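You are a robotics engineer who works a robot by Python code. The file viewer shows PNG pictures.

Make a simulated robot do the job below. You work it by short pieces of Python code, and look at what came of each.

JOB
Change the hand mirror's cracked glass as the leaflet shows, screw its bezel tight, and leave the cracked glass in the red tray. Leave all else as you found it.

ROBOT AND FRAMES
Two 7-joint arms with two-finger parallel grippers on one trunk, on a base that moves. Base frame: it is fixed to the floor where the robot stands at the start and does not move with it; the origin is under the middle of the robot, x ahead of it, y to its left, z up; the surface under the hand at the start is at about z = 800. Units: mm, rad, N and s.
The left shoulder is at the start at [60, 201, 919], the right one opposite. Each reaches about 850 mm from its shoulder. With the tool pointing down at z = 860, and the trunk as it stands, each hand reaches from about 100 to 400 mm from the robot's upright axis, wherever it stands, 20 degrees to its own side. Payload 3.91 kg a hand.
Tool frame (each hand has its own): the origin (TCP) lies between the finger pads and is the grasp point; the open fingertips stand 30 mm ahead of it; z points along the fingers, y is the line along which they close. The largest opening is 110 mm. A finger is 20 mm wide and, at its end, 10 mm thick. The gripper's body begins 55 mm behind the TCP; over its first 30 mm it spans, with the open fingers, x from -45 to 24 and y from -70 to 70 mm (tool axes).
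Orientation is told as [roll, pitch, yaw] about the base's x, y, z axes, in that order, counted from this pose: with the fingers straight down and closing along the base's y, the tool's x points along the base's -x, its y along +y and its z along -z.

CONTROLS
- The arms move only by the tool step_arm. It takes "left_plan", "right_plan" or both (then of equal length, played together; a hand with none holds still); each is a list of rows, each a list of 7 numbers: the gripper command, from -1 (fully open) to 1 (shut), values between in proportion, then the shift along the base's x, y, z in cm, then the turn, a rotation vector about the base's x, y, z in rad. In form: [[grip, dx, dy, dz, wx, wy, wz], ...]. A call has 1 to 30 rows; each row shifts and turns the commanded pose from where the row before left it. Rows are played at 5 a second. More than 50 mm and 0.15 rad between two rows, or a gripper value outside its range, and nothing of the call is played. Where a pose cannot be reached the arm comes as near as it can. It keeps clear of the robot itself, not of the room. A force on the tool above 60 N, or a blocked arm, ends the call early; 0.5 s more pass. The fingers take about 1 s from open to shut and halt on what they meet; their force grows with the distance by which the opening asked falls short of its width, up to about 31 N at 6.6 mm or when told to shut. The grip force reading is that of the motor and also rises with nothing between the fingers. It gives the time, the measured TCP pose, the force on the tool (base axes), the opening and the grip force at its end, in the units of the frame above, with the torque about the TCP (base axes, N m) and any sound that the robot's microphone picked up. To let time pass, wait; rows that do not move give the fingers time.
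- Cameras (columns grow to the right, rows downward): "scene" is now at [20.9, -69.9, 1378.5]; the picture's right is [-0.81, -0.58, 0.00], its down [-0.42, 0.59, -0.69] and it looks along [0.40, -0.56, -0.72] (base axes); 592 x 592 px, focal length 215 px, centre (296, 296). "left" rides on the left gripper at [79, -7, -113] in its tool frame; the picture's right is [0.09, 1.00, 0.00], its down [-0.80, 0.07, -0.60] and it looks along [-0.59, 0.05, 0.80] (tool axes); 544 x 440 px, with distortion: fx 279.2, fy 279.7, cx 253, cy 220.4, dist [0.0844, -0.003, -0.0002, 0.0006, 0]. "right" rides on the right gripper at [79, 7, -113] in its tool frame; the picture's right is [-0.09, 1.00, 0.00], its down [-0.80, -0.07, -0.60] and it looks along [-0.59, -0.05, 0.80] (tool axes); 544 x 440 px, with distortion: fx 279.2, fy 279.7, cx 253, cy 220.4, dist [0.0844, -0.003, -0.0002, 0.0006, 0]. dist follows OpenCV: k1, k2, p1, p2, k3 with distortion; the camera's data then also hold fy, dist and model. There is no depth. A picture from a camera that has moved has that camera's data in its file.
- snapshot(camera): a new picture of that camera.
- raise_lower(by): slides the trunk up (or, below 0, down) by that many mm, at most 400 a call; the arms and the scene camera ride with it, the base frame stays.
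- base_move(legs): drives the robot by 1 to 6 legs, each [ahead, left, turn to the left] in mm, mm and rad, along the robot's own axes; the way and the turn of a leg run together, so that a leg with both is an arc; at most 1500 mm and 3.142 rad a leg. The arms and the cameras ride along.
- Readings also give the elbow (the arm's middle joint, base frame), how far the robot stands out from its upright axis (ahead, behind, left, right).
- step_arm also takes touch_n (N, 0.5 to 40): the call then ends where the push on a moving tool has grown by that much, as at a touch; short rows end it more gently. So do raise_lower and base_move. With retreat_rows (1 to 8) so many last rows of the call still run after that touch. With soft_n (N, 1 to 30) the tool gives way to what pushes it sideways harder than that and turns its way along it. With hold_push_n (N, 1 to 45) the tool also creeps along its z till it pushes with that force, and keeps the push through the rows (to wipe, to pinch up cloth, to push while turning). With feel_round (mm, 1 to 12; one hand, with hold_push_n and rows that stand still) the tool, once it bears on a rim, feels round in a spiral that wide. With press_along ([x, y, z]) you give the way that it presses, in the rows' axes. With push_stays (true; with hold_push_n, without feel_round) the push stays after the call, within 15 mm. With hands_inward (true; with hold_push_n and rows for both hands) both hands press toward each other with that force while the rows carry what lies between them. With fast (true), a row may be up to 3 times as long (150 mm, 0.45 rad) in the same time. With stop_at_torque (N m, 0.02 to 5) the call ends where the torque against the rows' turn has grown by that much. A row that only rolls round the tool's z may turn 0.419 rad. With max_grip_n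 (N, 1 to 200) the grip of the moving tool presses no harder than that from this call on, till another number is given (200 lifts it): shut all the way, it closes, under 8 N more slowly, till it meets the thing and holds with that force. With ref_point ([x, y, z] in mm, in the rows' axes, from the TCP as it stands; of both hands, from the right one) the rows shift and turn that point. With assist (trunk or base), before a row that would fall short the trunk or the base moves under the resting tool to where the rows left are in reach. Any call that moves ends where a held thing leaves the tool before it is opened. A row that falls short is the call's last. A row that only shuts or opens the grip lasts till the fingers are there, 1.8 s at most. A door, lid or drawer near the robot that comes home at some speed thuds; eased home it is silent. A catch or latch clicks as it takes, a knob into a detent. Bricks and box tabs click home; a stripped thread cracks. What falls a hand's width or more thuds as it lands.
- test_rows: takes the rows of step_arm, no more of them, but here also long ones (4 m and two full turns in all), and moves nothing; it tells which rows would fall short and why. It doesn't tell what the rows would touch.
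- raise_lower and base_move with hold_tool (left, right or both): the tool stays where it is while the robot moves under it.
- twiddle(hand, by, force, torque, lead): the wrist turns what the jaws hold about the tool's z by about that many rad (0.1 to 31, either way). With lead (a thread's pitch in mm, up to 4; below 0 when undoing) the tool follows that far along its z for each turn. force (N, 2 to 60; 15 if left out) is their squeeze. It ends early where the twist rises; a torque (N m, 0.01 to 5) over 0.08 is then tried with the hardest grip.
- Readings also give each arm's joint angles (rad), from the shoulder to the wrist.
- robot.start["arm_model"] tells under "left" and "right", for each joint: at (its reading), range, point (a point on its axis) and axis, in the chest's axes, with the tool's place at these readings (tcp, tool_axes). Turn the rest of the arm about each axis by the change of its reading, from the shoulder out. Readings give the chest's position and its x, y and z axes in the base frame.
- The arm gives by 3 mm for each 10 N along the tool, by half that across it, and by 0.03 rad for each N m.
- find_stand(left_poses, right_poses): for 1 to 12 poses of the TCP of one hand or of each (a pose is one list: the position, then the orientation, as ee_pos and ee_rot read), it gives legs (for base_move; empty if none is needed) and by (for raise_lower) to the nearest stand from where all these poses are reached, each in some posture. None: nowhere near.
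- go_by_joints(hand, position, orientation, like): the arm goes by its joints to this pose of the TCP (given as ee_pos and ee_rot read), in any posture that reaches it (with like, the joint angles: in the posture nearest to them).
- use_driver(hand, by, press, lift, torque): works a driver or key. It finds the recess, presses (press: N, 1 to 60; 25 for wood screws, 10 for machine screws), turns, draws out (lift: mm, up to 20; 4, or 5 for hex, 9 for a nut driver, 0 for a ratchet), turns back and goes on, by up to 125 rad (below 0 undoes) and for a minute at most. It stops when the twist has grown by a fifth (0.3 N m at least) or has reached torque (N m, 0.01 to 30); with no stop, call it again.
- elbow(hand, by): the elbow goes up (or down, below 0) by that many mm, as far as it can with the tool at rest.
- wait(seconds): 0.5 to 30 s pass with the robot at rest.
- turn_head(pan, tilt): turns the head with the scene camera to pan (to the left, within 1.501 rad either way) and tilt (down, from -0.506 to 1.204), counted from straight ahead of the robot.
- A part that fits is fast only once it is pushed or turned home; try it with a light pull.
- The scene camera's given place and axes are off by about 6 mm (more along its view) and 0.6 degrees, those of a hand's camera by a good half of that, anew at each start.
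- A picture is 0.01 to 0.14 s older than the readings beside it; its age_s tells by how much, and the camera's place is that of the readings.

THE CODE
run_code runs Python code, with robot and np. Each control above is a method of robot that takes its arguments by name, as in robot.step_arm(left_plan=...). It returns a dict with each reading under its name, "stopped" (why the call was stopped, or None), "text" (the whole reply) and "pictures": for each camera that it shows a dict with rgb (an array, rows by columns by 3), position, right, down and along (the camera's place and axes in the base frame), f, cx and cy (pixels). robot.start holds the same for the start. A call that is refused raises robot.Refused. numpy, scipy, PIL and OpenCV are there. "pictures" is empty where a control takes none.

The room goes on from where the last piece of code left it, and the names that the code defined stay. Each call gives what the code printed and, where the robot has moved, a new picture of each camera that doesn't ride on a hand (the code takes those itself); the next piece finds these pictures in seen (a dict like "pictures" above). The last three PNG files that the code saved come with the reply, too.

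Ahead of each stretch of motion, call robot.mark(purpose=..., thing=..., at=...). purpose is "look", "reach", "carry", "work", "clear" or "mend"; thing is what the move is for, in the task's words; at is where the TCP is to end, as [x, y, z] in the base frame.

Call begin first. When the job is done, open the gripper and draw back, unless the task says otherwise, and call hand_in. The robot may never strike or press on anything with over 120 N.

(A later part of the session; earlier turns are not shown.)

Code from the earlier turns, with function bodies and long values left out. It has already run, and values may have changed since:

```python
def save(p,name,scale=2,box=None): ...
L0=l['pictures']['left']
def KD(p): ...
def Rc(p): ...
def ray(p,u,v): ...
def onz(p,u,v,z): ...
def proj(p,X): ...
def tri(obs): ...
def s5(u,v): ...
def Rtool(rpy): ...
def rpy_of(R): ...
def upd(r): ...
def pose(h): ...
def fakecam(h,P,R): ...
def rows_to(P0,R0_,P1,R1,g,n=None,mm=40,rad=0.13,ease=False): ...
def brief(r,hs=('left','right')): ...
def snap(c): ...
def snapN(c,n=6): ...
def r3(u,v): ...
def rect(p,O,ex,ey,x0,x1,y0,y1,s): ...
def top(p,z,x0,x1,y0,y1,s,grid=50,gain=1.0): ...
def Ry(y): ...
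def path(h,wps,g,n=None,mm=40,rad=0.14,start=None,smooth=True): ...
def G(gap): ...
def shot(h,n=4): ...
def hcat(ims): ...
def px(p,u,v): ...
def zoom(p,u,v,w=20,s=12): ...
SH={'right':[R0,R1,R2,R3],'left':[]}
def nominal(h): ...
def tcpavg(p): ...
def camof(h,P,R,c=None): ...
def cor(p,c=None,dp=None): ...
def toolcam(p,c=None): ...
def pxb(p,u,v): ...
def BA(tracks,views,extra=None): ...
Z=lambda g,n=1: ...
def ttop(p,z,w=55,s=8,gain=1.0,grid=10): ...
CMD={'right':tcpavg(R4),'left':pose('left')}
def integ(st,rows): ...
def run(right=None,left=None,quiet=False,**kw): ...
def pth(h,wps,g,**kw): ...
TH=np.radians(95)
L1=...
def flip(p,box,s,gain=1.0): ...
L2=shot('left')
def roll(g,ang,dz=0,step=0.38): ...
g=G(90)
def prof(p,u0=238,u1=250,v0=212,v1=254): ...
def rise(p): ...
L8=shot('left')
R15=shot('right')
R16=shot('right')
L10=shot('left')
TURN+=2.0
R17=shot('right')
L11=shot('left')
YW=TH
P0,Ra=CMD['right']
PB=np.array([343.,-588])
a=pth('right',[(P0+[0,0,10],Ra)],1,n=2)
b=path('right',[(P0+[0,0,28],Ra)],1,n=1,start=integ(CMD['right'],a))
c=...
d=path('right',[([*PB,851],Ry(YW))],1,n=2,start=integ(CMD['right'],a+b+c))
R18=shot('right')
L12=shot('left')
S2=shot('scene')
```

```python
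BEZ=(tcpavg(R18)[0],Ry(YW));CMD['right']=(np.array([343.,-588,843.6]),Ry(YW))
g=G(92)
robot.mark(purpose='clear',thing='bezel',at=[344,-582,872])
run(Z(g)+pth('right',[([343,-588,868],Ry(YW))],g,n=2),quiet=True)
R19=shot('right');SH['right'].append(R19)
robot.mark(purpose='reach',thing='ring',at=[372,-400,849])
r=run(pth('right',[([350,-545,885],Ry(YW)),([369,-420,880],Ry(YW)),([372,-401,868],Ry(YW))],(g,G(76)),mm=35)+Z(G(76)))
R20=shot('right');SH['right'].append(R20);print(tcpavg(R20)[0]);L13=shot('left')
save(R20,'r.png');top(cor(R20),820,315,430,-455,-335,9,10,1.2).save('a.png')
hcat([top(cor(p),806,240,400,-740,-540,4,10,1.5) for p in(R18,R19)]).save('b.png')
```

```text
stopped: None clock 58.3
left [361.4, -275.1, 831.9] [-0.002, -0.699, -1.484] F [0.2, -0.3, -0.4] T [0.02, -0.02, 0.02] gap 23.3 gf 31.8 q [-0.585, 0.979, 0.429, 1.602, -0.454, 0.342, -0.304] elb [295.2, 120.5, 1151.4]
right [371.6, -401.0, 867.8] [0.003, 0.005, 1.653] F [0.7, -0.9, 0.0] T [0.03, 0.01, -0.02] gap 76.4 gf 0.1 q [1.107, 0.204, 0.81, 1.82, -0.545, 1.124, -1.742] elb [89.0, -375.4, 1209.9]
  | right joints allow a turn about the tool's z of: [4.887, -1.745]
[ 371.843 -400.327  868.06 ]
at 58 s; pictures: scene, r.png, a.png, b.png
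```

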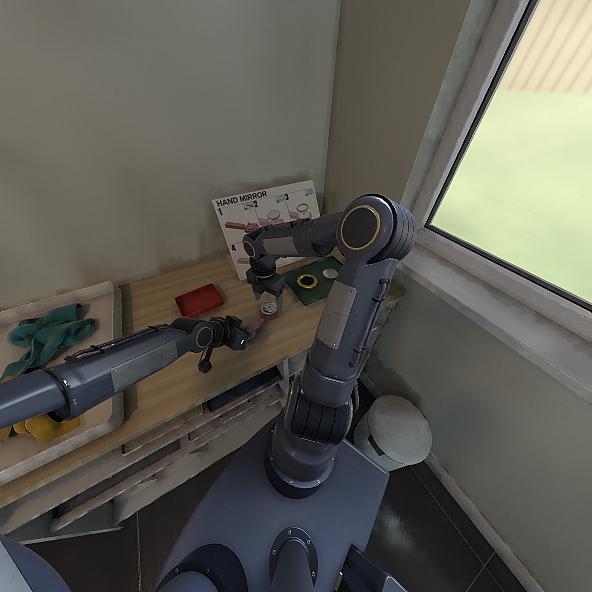

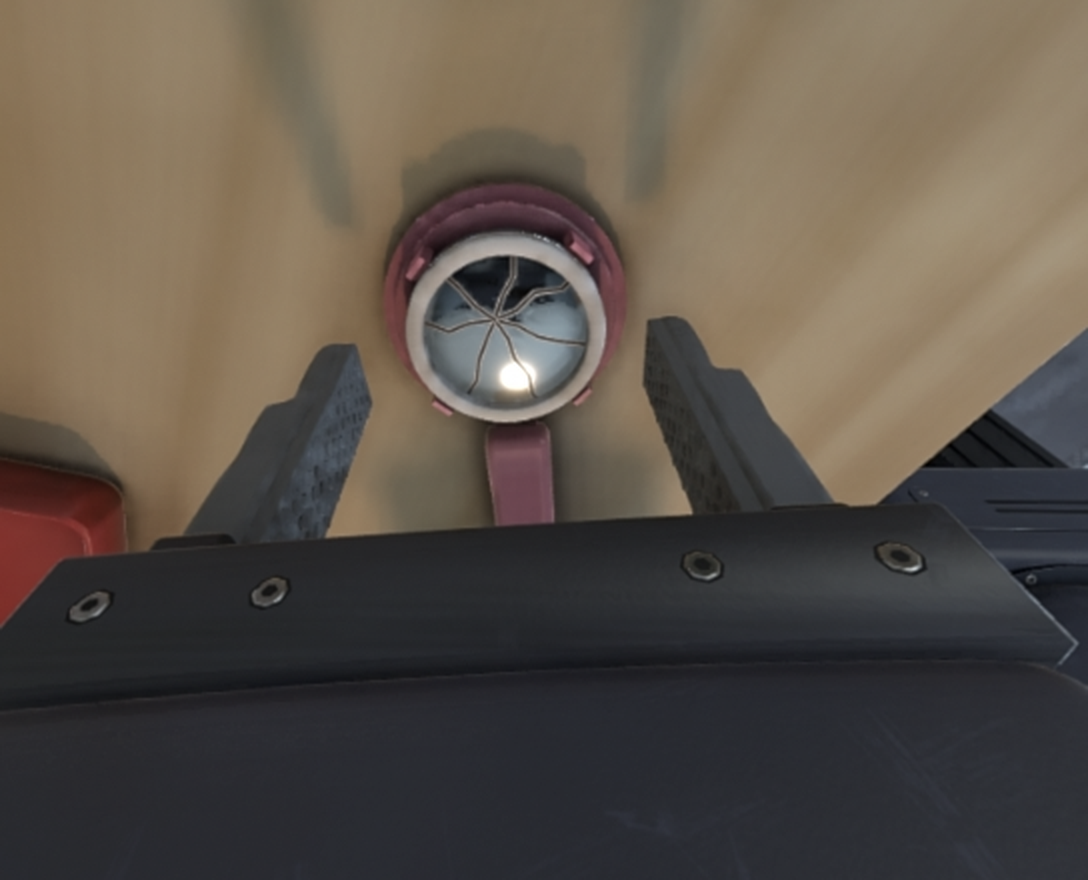

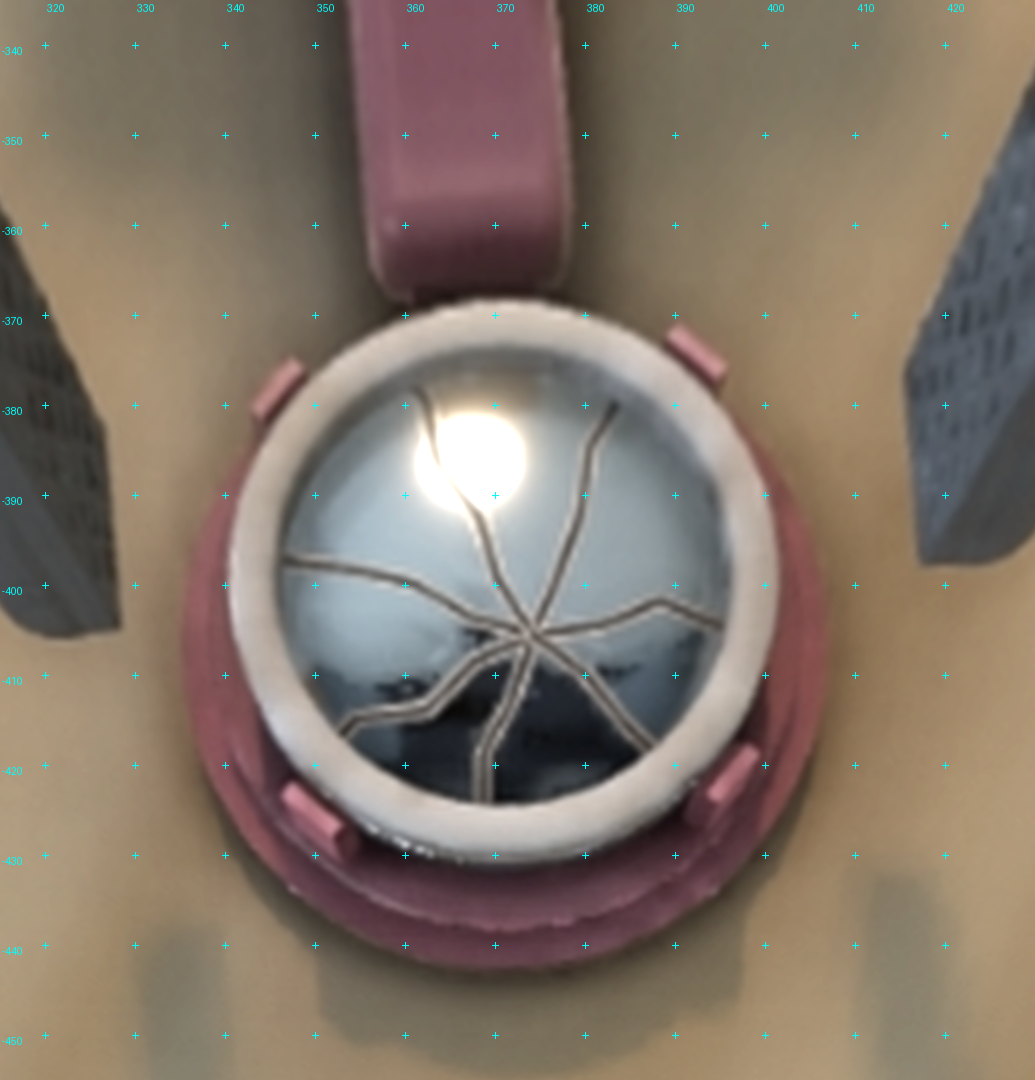

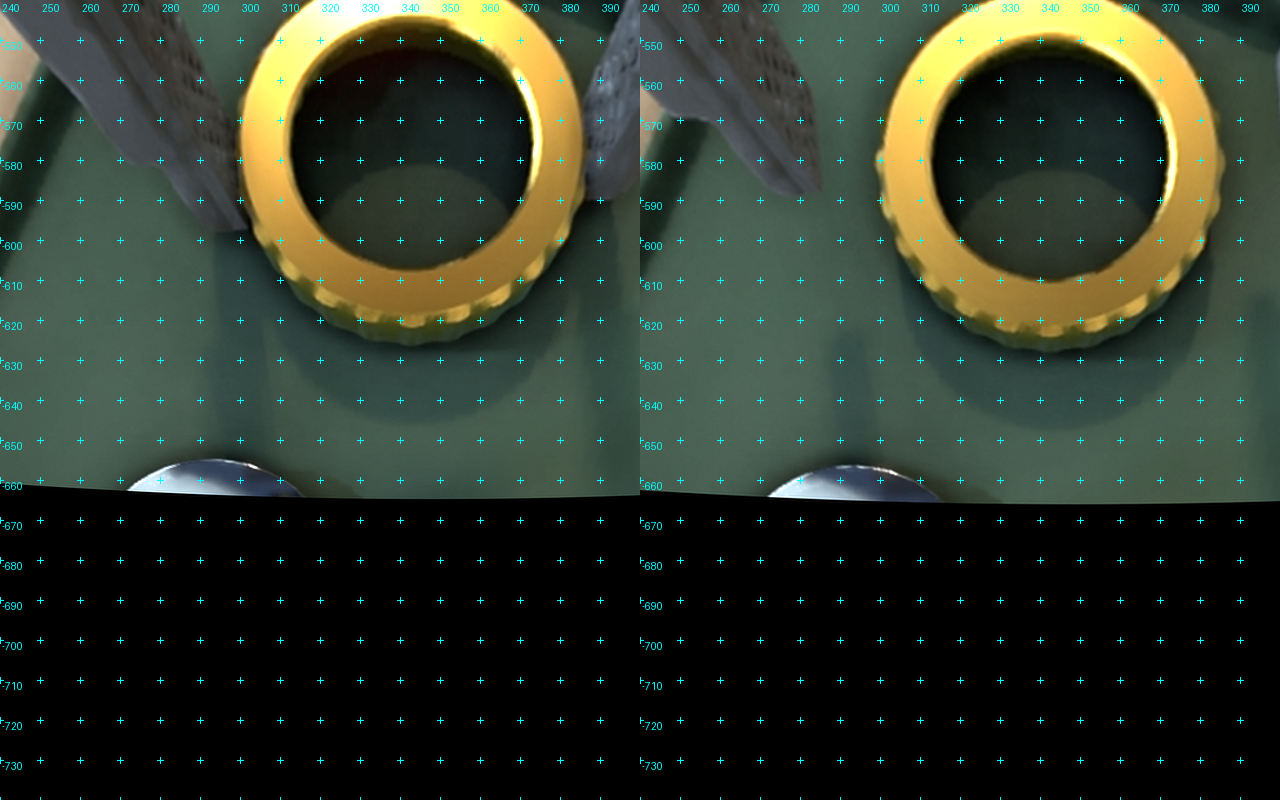

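```python
CC=np.array([371.2,-399.7])
g=G(74)
r=run(pth('right',[([*CC,849.0],Ry(YW))],G(76),n=3)+Z(G(76))+Z(1,3),max_grip_n=10)
R21=shot('right');SH['right'].append(R21);print(tcpavg(R21)[0]);L14=shot('left')
ttop(R21,28.5,s=9,gain=1.2).save('a.png');hcat([flip(p,(215,195,280,260),10,1.3) for p in(L13,L14)]).save('l.png')
```

```text
stopped: None clock 61.3
left [361.3, -275.1, 831.9] [-0.002, -0.699, -1.484] F [0.7, -0.1, 0.5] T [0.03, -0.02, 0.01] gap 23.3 gf 31.3 q [-0.583, 0.977, 0.431, 1.6, -0.454, 0.344, -0.305] elb [295.2, 120.5, 1151.4]
right [371.9, -399.9, 848.5] [0.002, -0.001, 1.653] F [-0.2, 0.1, -1.1] T [0.03, 0.02, -0.02] gap 59.4 gf 9.2 q [1.133, 0.244, 0.833, 1.85, -0.588, 1.082, -1.709] elb [94.7, -385.7, 1199.0]
  | right joints allow a turn about the tool's z of: [4.887, -1.745]
[ 371.248 -400.122  848.957]
at 61 s; pictures: scene, a.png, l.png
```

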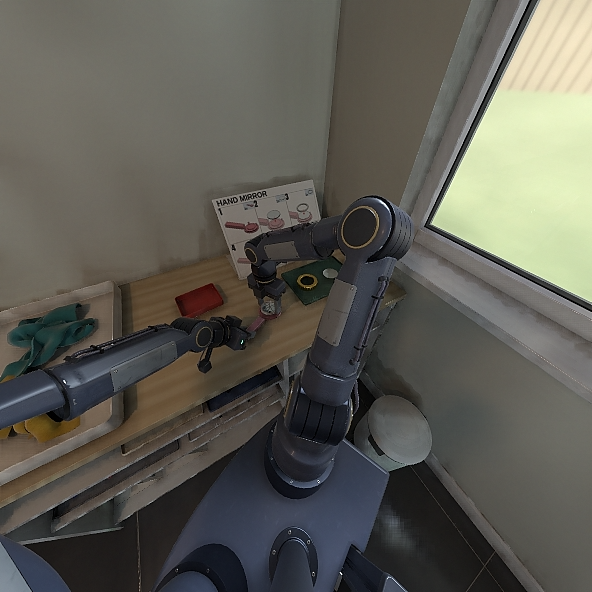

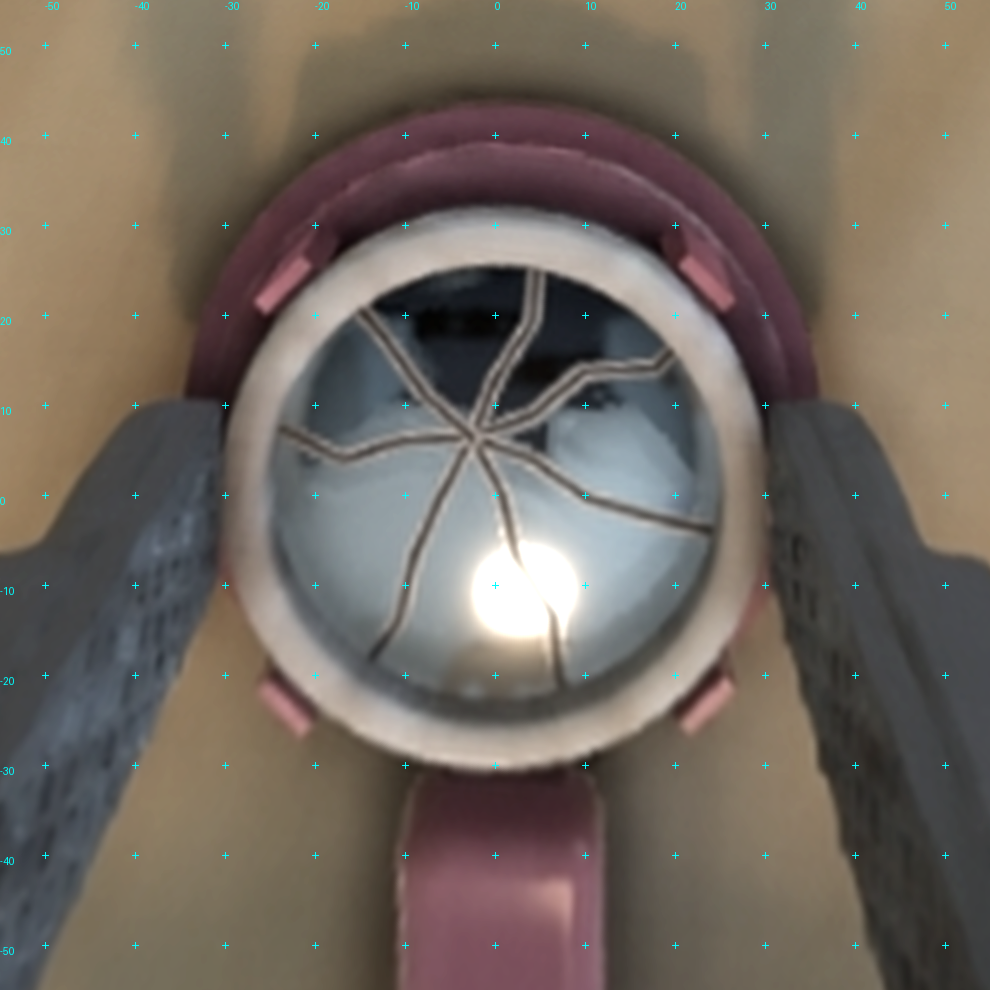

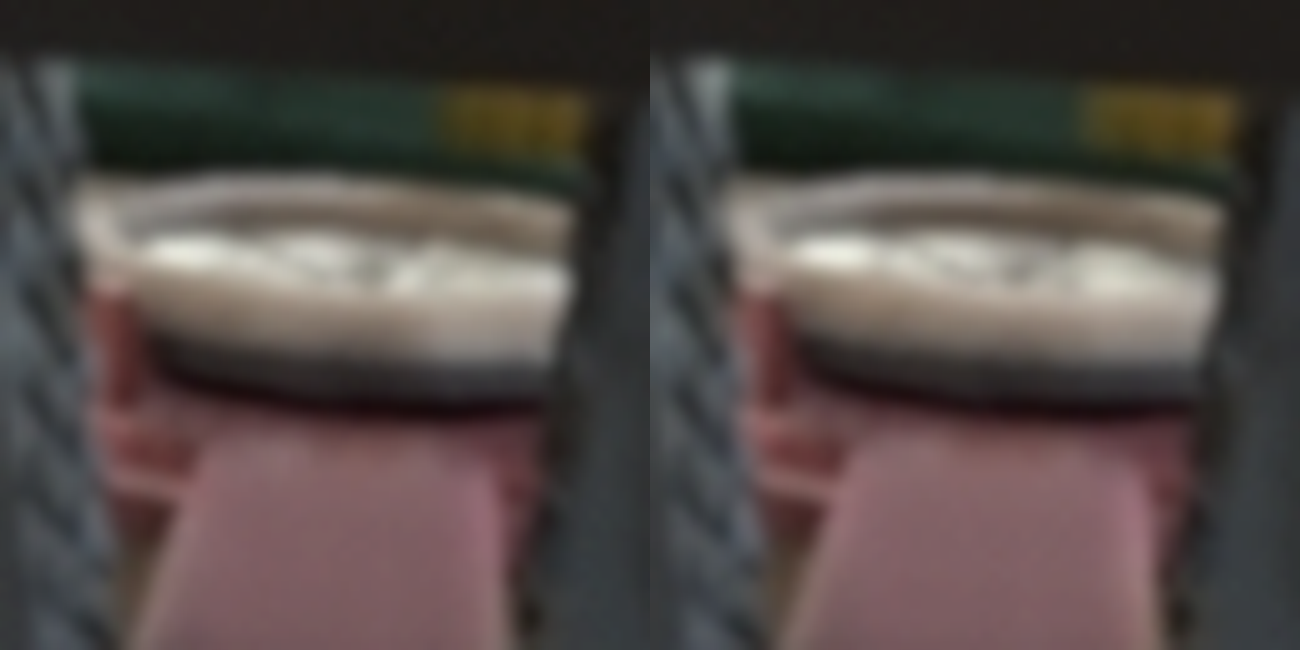

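```python
PR=np.array([438.,-478])
robot.mark(purpose='carry',thing='ring',at=[*PR,832])
r=run(pth('right',[([*CC,859],Ry(YW))],1,n=2))
R22=shot('right');SH['right'].append(R22);print(tcpavg(R22)[0]);L15=shot('left')
ttop(R22,28.5,s=9,gain=1.2).save('a.png');hcat([flip(p,(215,195,280,260),10,1.3) for p in(L14,L15)]).save('l.png')
```

```text
stopped: None clock 62.2
left [361.4, -275.1, 831.9] [-0.002, -0.699, -1.484] F [0.7, 0.1, -0.6] T [0.01, -0.02, 0.02] gap 23.3 gf 31.4 q [-0.583, 0.977, 0.431, 1.602, -0.454, 0.344, -0.304] elb [295.2, 120.5, 1151.4]
right [371.6, -400.1, 859.1] [0.002, -0.001, 1.653] F [0.1, -0.1, -0.1] T [-0.02, 0.02, 0.0] gap 59.4 gf 8.8 q [1.136, 0.223, 0.84, 1.838, -0.565, 1.105, -1.724] elb [91.3, -376.1, 1206.4]
  | right joints allow a turn about the tool's z of: [4.887, -1.745]
[ 370.874 -399.2    859.737]
at 62 s; pictures: scene, a.png, l.png
```

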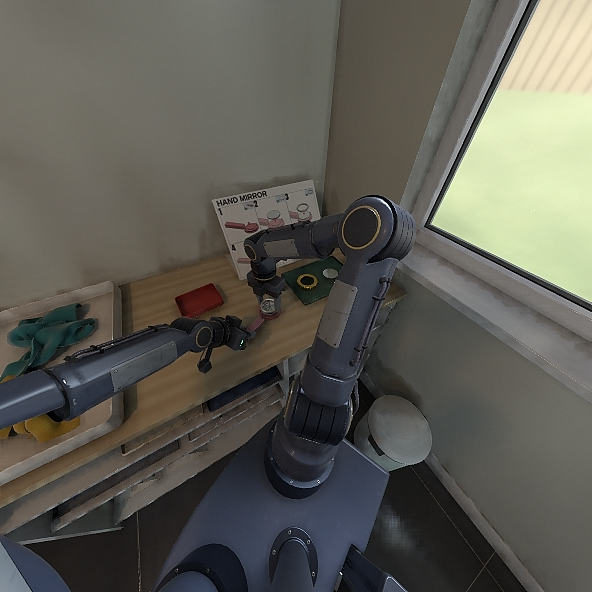

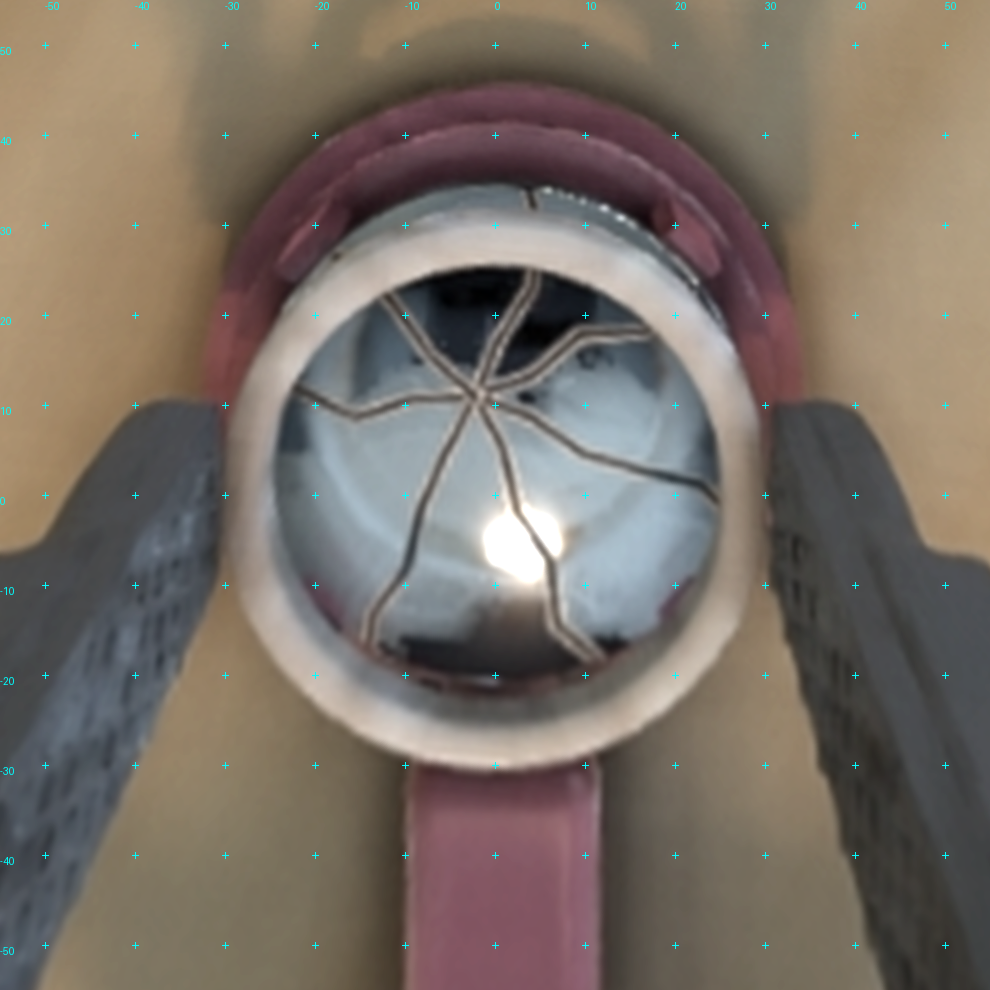

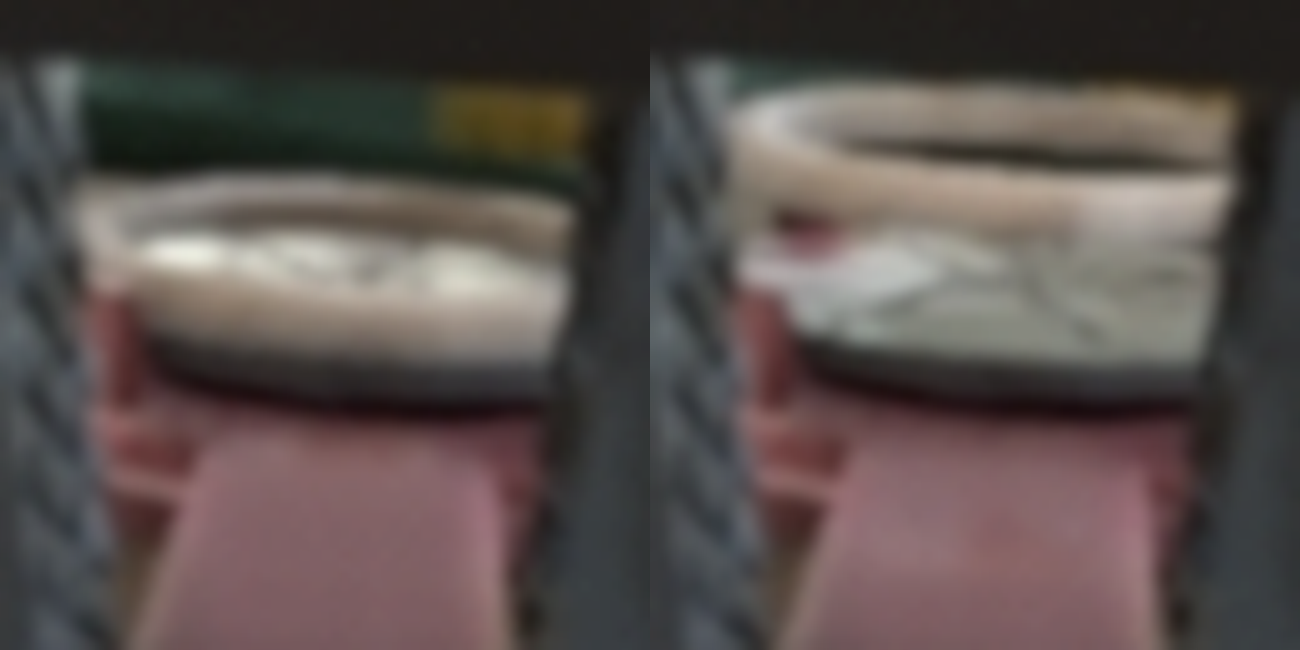

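```python
a=pth('right',[([385,-416,868],Ry(YW)),([430,-469,862],Ry(YW)),([*PR,846],Ry(YW))],1,mm=28)
b=path('right',[([*PR,836],Ry(YW))],1,n=1,start=integ(CMD['right'],a))
r=run(a+b,quiet=True)
r=run([[1,0,0,-0.1,0,0,0]]*9,touch_n=2.0)
R23=shot('right');SH['right'].append(R23);print(tcpavg(R23)[0])
save(R23,'r.png');ttop(R23,28.5,s=9,gain=1.2).save('a.png')
```

```text
stopped: stopped in row 7 (right hand): the force on the tool changed by as much as was asked; the commanded pose now lies on the row's line, as far along as the tool got clock 65.6
left [361.4, -275.1, 831.9] [-0.002, -0.699, -1.484] F [-0.4, -0.1, -0.7] T [0.02, 0.0, 0.01] gap 23.3 gf 31.2 q [-0.583, 0.977, 0.431, 1.602, -0.454, 0.342, -0.304] elb [295.2, 120.5, 1151.4]
right [439.0, -478.4, 831.0] [0.002, -0.001, 1.653] F [0.9, -0.3, 0.2] T [0.0, -0.02, -0.04] gap 59.4 gf 8.8 q [1.025, 0.518, 0.74, 1.475, -0.719, 1.216, -1.791] elb [146.4, -439.1, 1147.0]
  | right joints allow a turn about the tool's z of: [5.934, -1.396]
  | stopped in row 7 (right hand): the force on the tool changed by as much as was asked; the commanded pose now lies on the row's line, as far along as the tool got
[ 438.345 -477.782  831.4  ]
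at 66 s; pictures: scene, r.png, a.png
```

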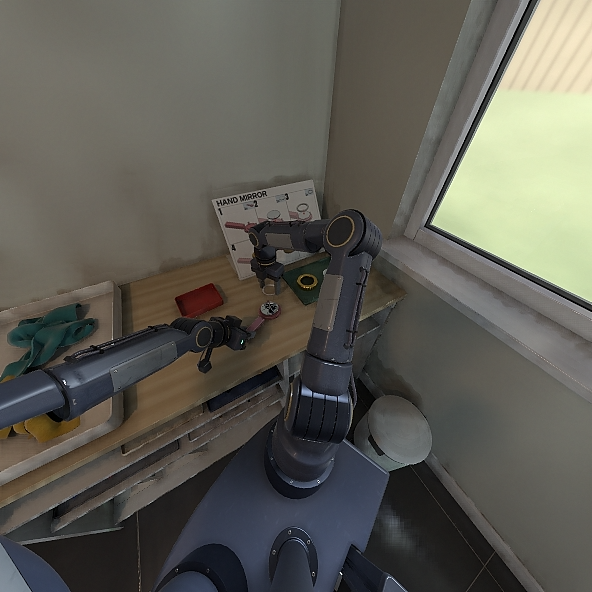

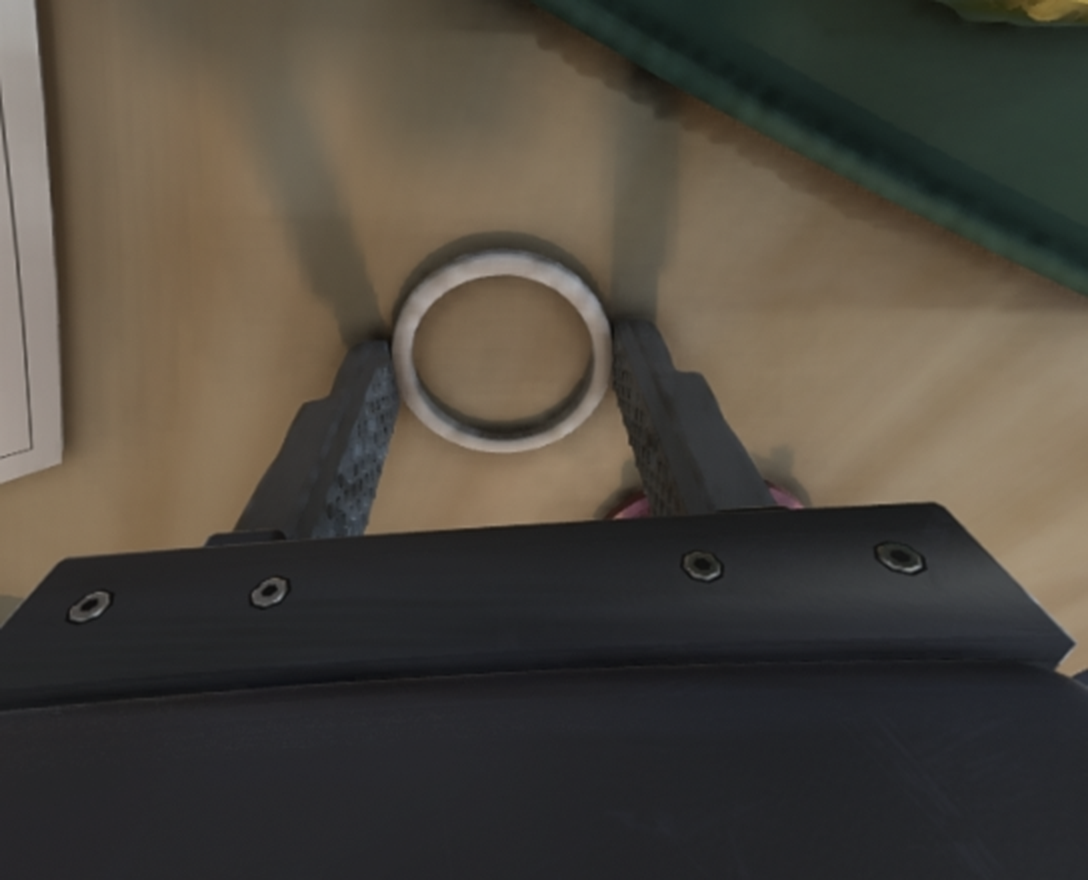

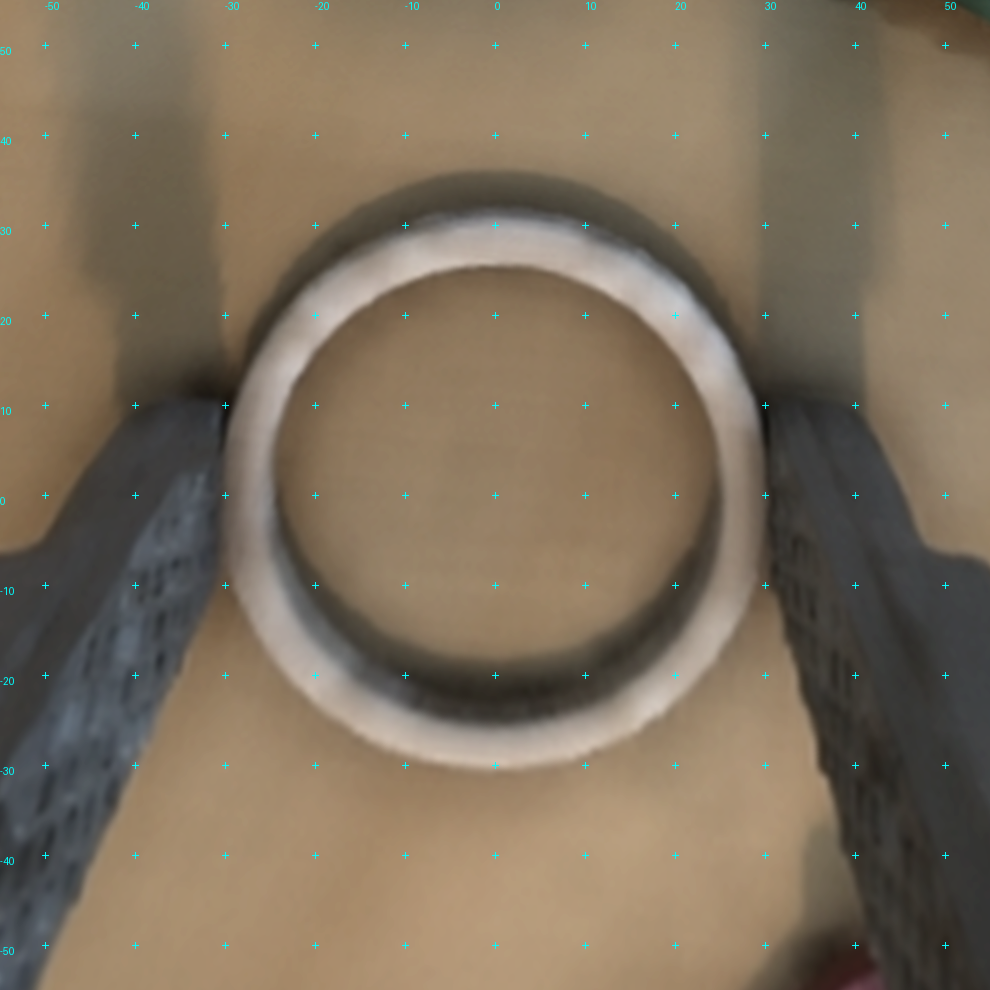

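```python
RING=tcpavg(R23)[0];CMD['right']=(np.array([*PR,831.2]),Ry(YW))
g=G(74)
robot.mark(purpose='clear',thing='ring',at=[*PR,850])
run(Z(g)+pth('right',[([*PR,850],Ry(YW))],g,n=2),quiet=True)
robot.mark(purpose='reach',thing='cracked glass',at=[*CC,843.5])
a=pth('right',[([426,-464,868],Ry(YW)),([376,-405,869],Ry(YW)),([*CC,859],Ry(YW))],g,mm=28)
r=run(a+Z(g))
R24=shot('right');SH['right'].append(R24);print(tcpavg(R24)[0])
hcat([ttop(p,41.5,s=7,gain=1.2) for p in(R22,R24)]).save('a.png')
```

```text
stopped: None clock 68.6
left [361.4, -275.1, 831.9] [-0.002, -0.699, -1.484] F [0.6, 0.2, 0.0] T [0.04, 0.0, 0.04] gap 23.3 gf 31.0 q [-0.583, 0.977, 0.431, 1.6, -0.454, 0.344, -0.305] elb [295.2, 120.5, 1151.4]
right [371.1, -399.6, 860.6] [0.002, -0.001, 1.653] F [-0.5, -0.1, -0.4] T [0.01, 0.03, -0.01] gap 73.5 gf 0.0 q [1.105, 0.215, 0.799, 1.838, -0.55, 1.1, -1.737] elb [90.3, -375.8, 1205.8]
  | right joints allow a turn about the tool's z of: [4.887, -1.745]
[ 370.656 -399.556  859.718]
at 69 s; pictures: scene, a.png
```

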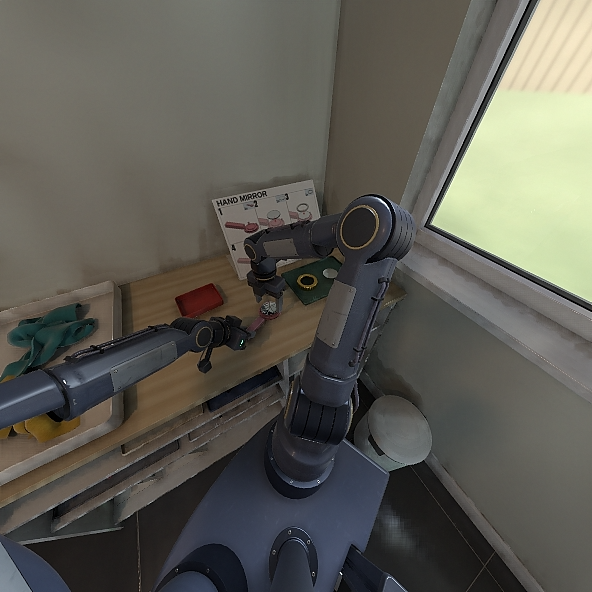

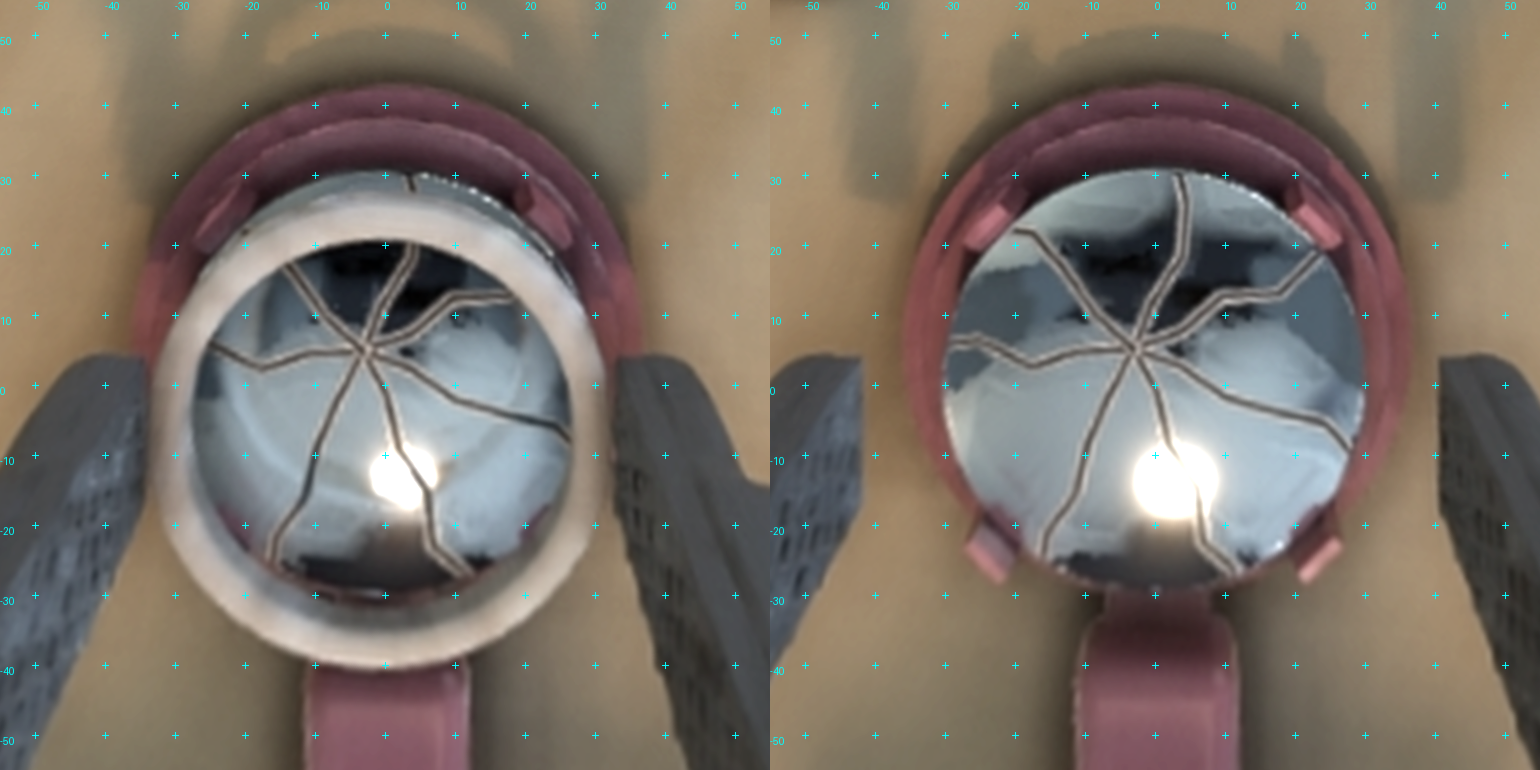

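```python
r=run(pth('right',[([371.3,-400.1,843.2],Ry(YW))],g,n=3)+Z(g)+Z(1,3),max_grip_n=10)
R25=shot('right');SH['right'].append(R25);print(tcpavg(R25)[0]);L16=shot('left');S3=shot('scene')
GL=CMD['right'][0].copy()
ttop(R25,26,s=9,gain=1.2).save('a.png');hcat([flip(p,(215,195,280,260),10,1.3) for p in(L15,L16)]).save('l.png')
hcat([top(S3,825,490,700,-400,-180,3,20,1.6),top(cor(L1),825,490,700,-400,-180,3,20,1.3),top(cor(L0),825,490,700,-400,-180,3,20,1.3)]).save('b.png')
```

```text
stopped: None clock 71.7
left [361.4, -275.1, 831.9] [-0.002, -0.699, -1.484] F [-0.8, -1.0, 0.2] T [-0.02, 0.02, 0.01] gap 23.3 gf 31.0 q [-0.583, 0.977, 0.431, 1.602, -0.454, 0.344, -0.304] elb [295.2, 120.5, 1151.4]
right [370.4, -399.6, 843.7] [0.002, -0.001, 1.654] F [-0.2, -1.0, -0.2] T [0.01, 0.0, 0.03] gap 59.0 gf 7.9 q [1.093, 0.246, 0.782, 1.857, -0.586, 1.063, -1.712] elb [97.8, -382.3, 1200.1]
  | right joints allow a turn about the tool's z of: [4.887, -1.745]
[ 370.593 -399.805  843.484]
at 72 s; pictures: scene, a.png, l.png, b.png
```

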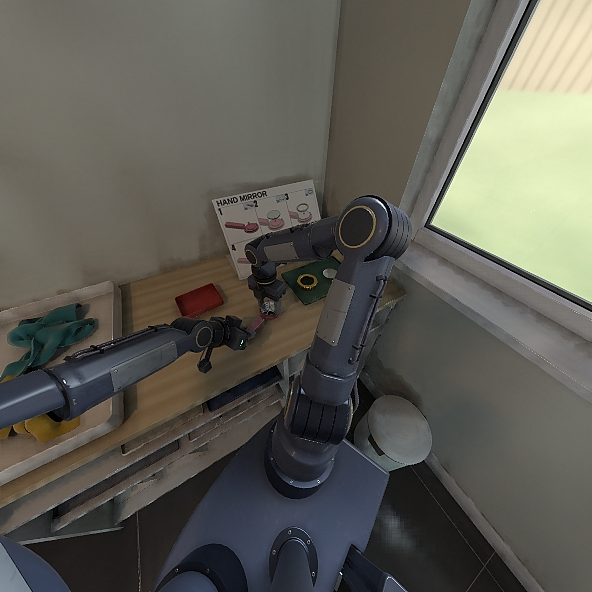

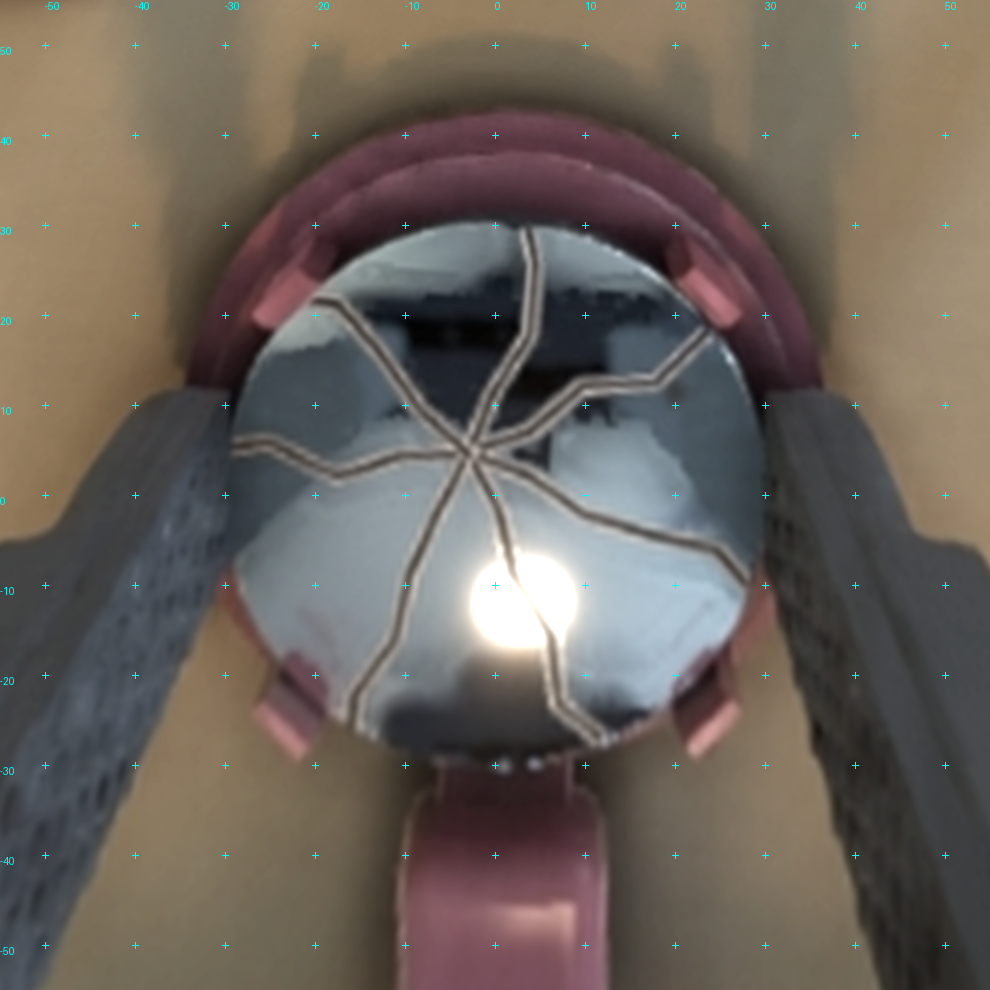

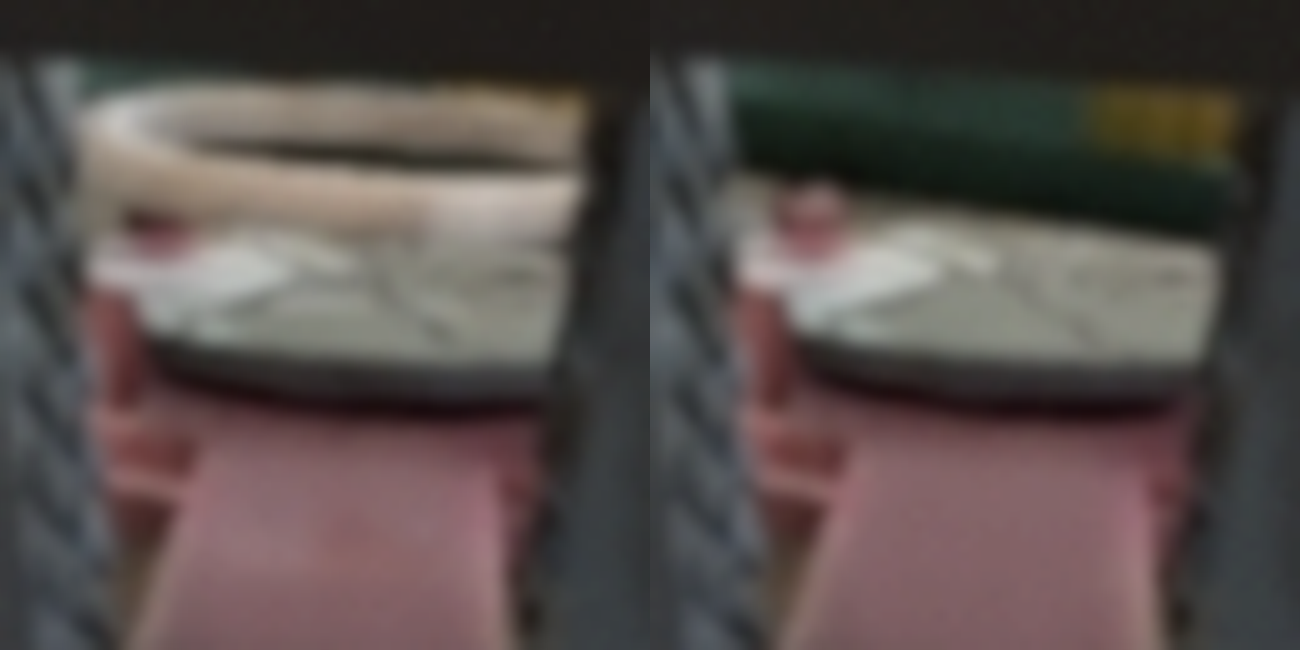

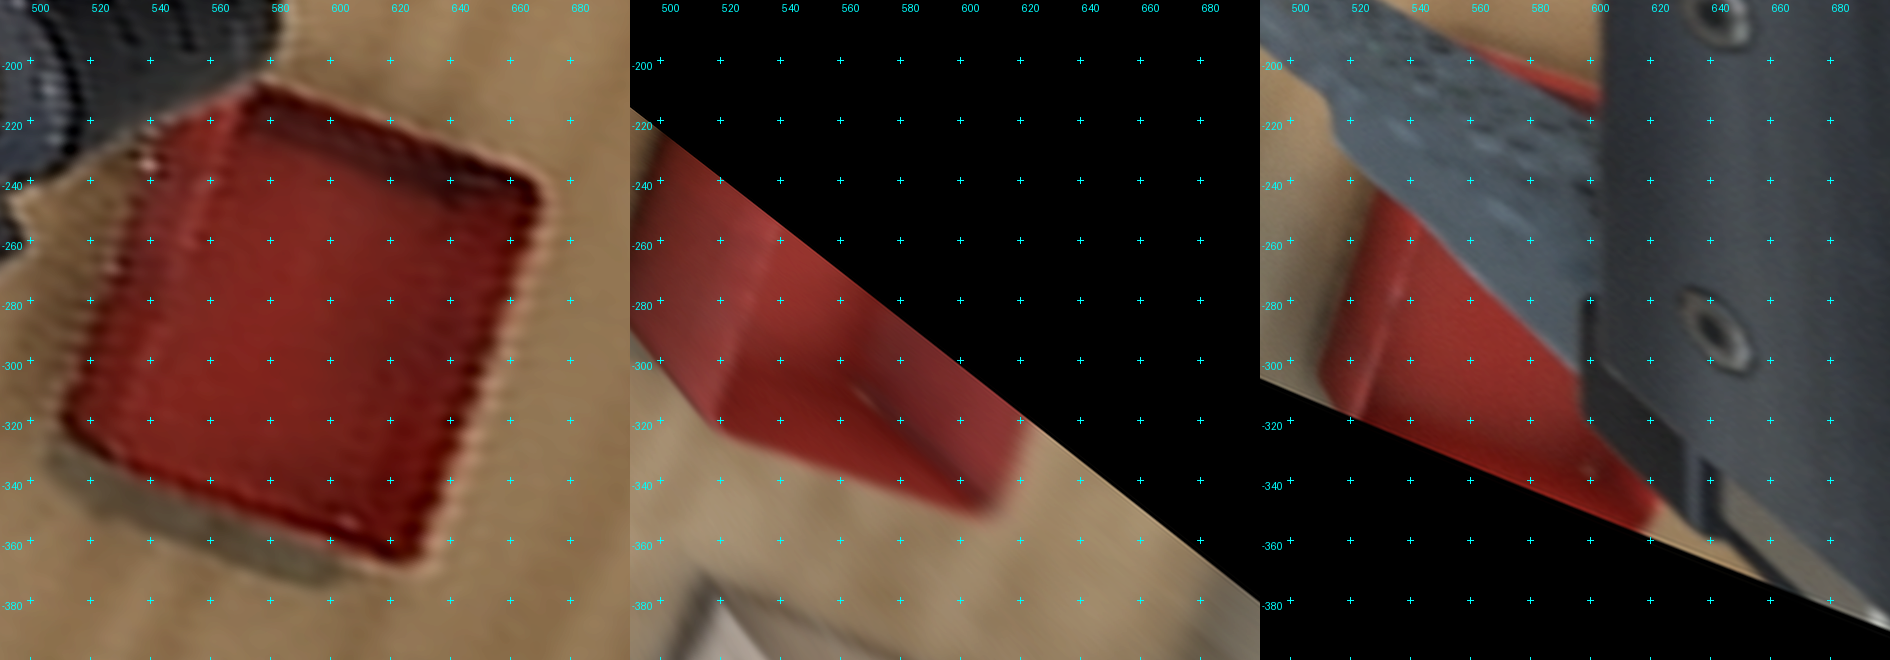

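```python
PT=np.array([597.,-287]);YT=2.72
a=pth('right',[([371.3,-400.1,858],Ry(YW))],1,n=2)
b=path('right',[([395,-397,880],Ry(YW+0.1)),([500,-368,890],Ry(2.2)),([588,-296,885],Ry(YT-0.05)),([*PT,866],Ry(YT))],1,mm=33,start=integ(CMD['right'],a))
t=robot.test_rows(right_plan=a+b+[[1,0,0,-3.5,0,0,0]])['text'];print(t)
if 'every row' in t:
    robot.mark(purpose='carry',thing='cracked glass',at=[*PT,834])
    r=run(a+b)
    R26=shot('right');SH['right'].append(R26);print(tcpavg(R26)[0]);L17=shot('left')
    save(R26,'r.png');top(cor(R26),821,490,700,-400,-180,4,20,1.2).save('a.png');hcat([flip(p,(215,195,280,260),10,1.3) for p in(L16,L17)]).save('l.png')
```

```text
every row is in reach
stopped: None clock 74.4
left [361.4, -275.0, 832.0] [-0.002, -0.699, -1.484] F [1.6, -0.1, 1.0] T [0.0, 0.03, 0.01] gap 23.3 gf 30.8 q [-0.586, 0.976, 0.429, 1.602, -0.454, 0.342, -0.302] elb [290.2, 119.9, 1150.3]
right [596.3, -287.5, 866.0] [-0.001, 0.004, 2.713] F [-0.3, -0.8, -0.7] T [0.04, -0.01, 0.0] gap 59.0 gf 9.1 q [0.435, 0.878, 0.834, 1.058, -0.953, 1.531, -2.412] elb [296.6, -379.3, 1083.1]
  | right joints allow a turn about the tool's z of: [5.76, -0.524]
[ 595.356 -287.262  866.094]
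at 74 s; pictures: scene, r.png, a.png, l.png
```

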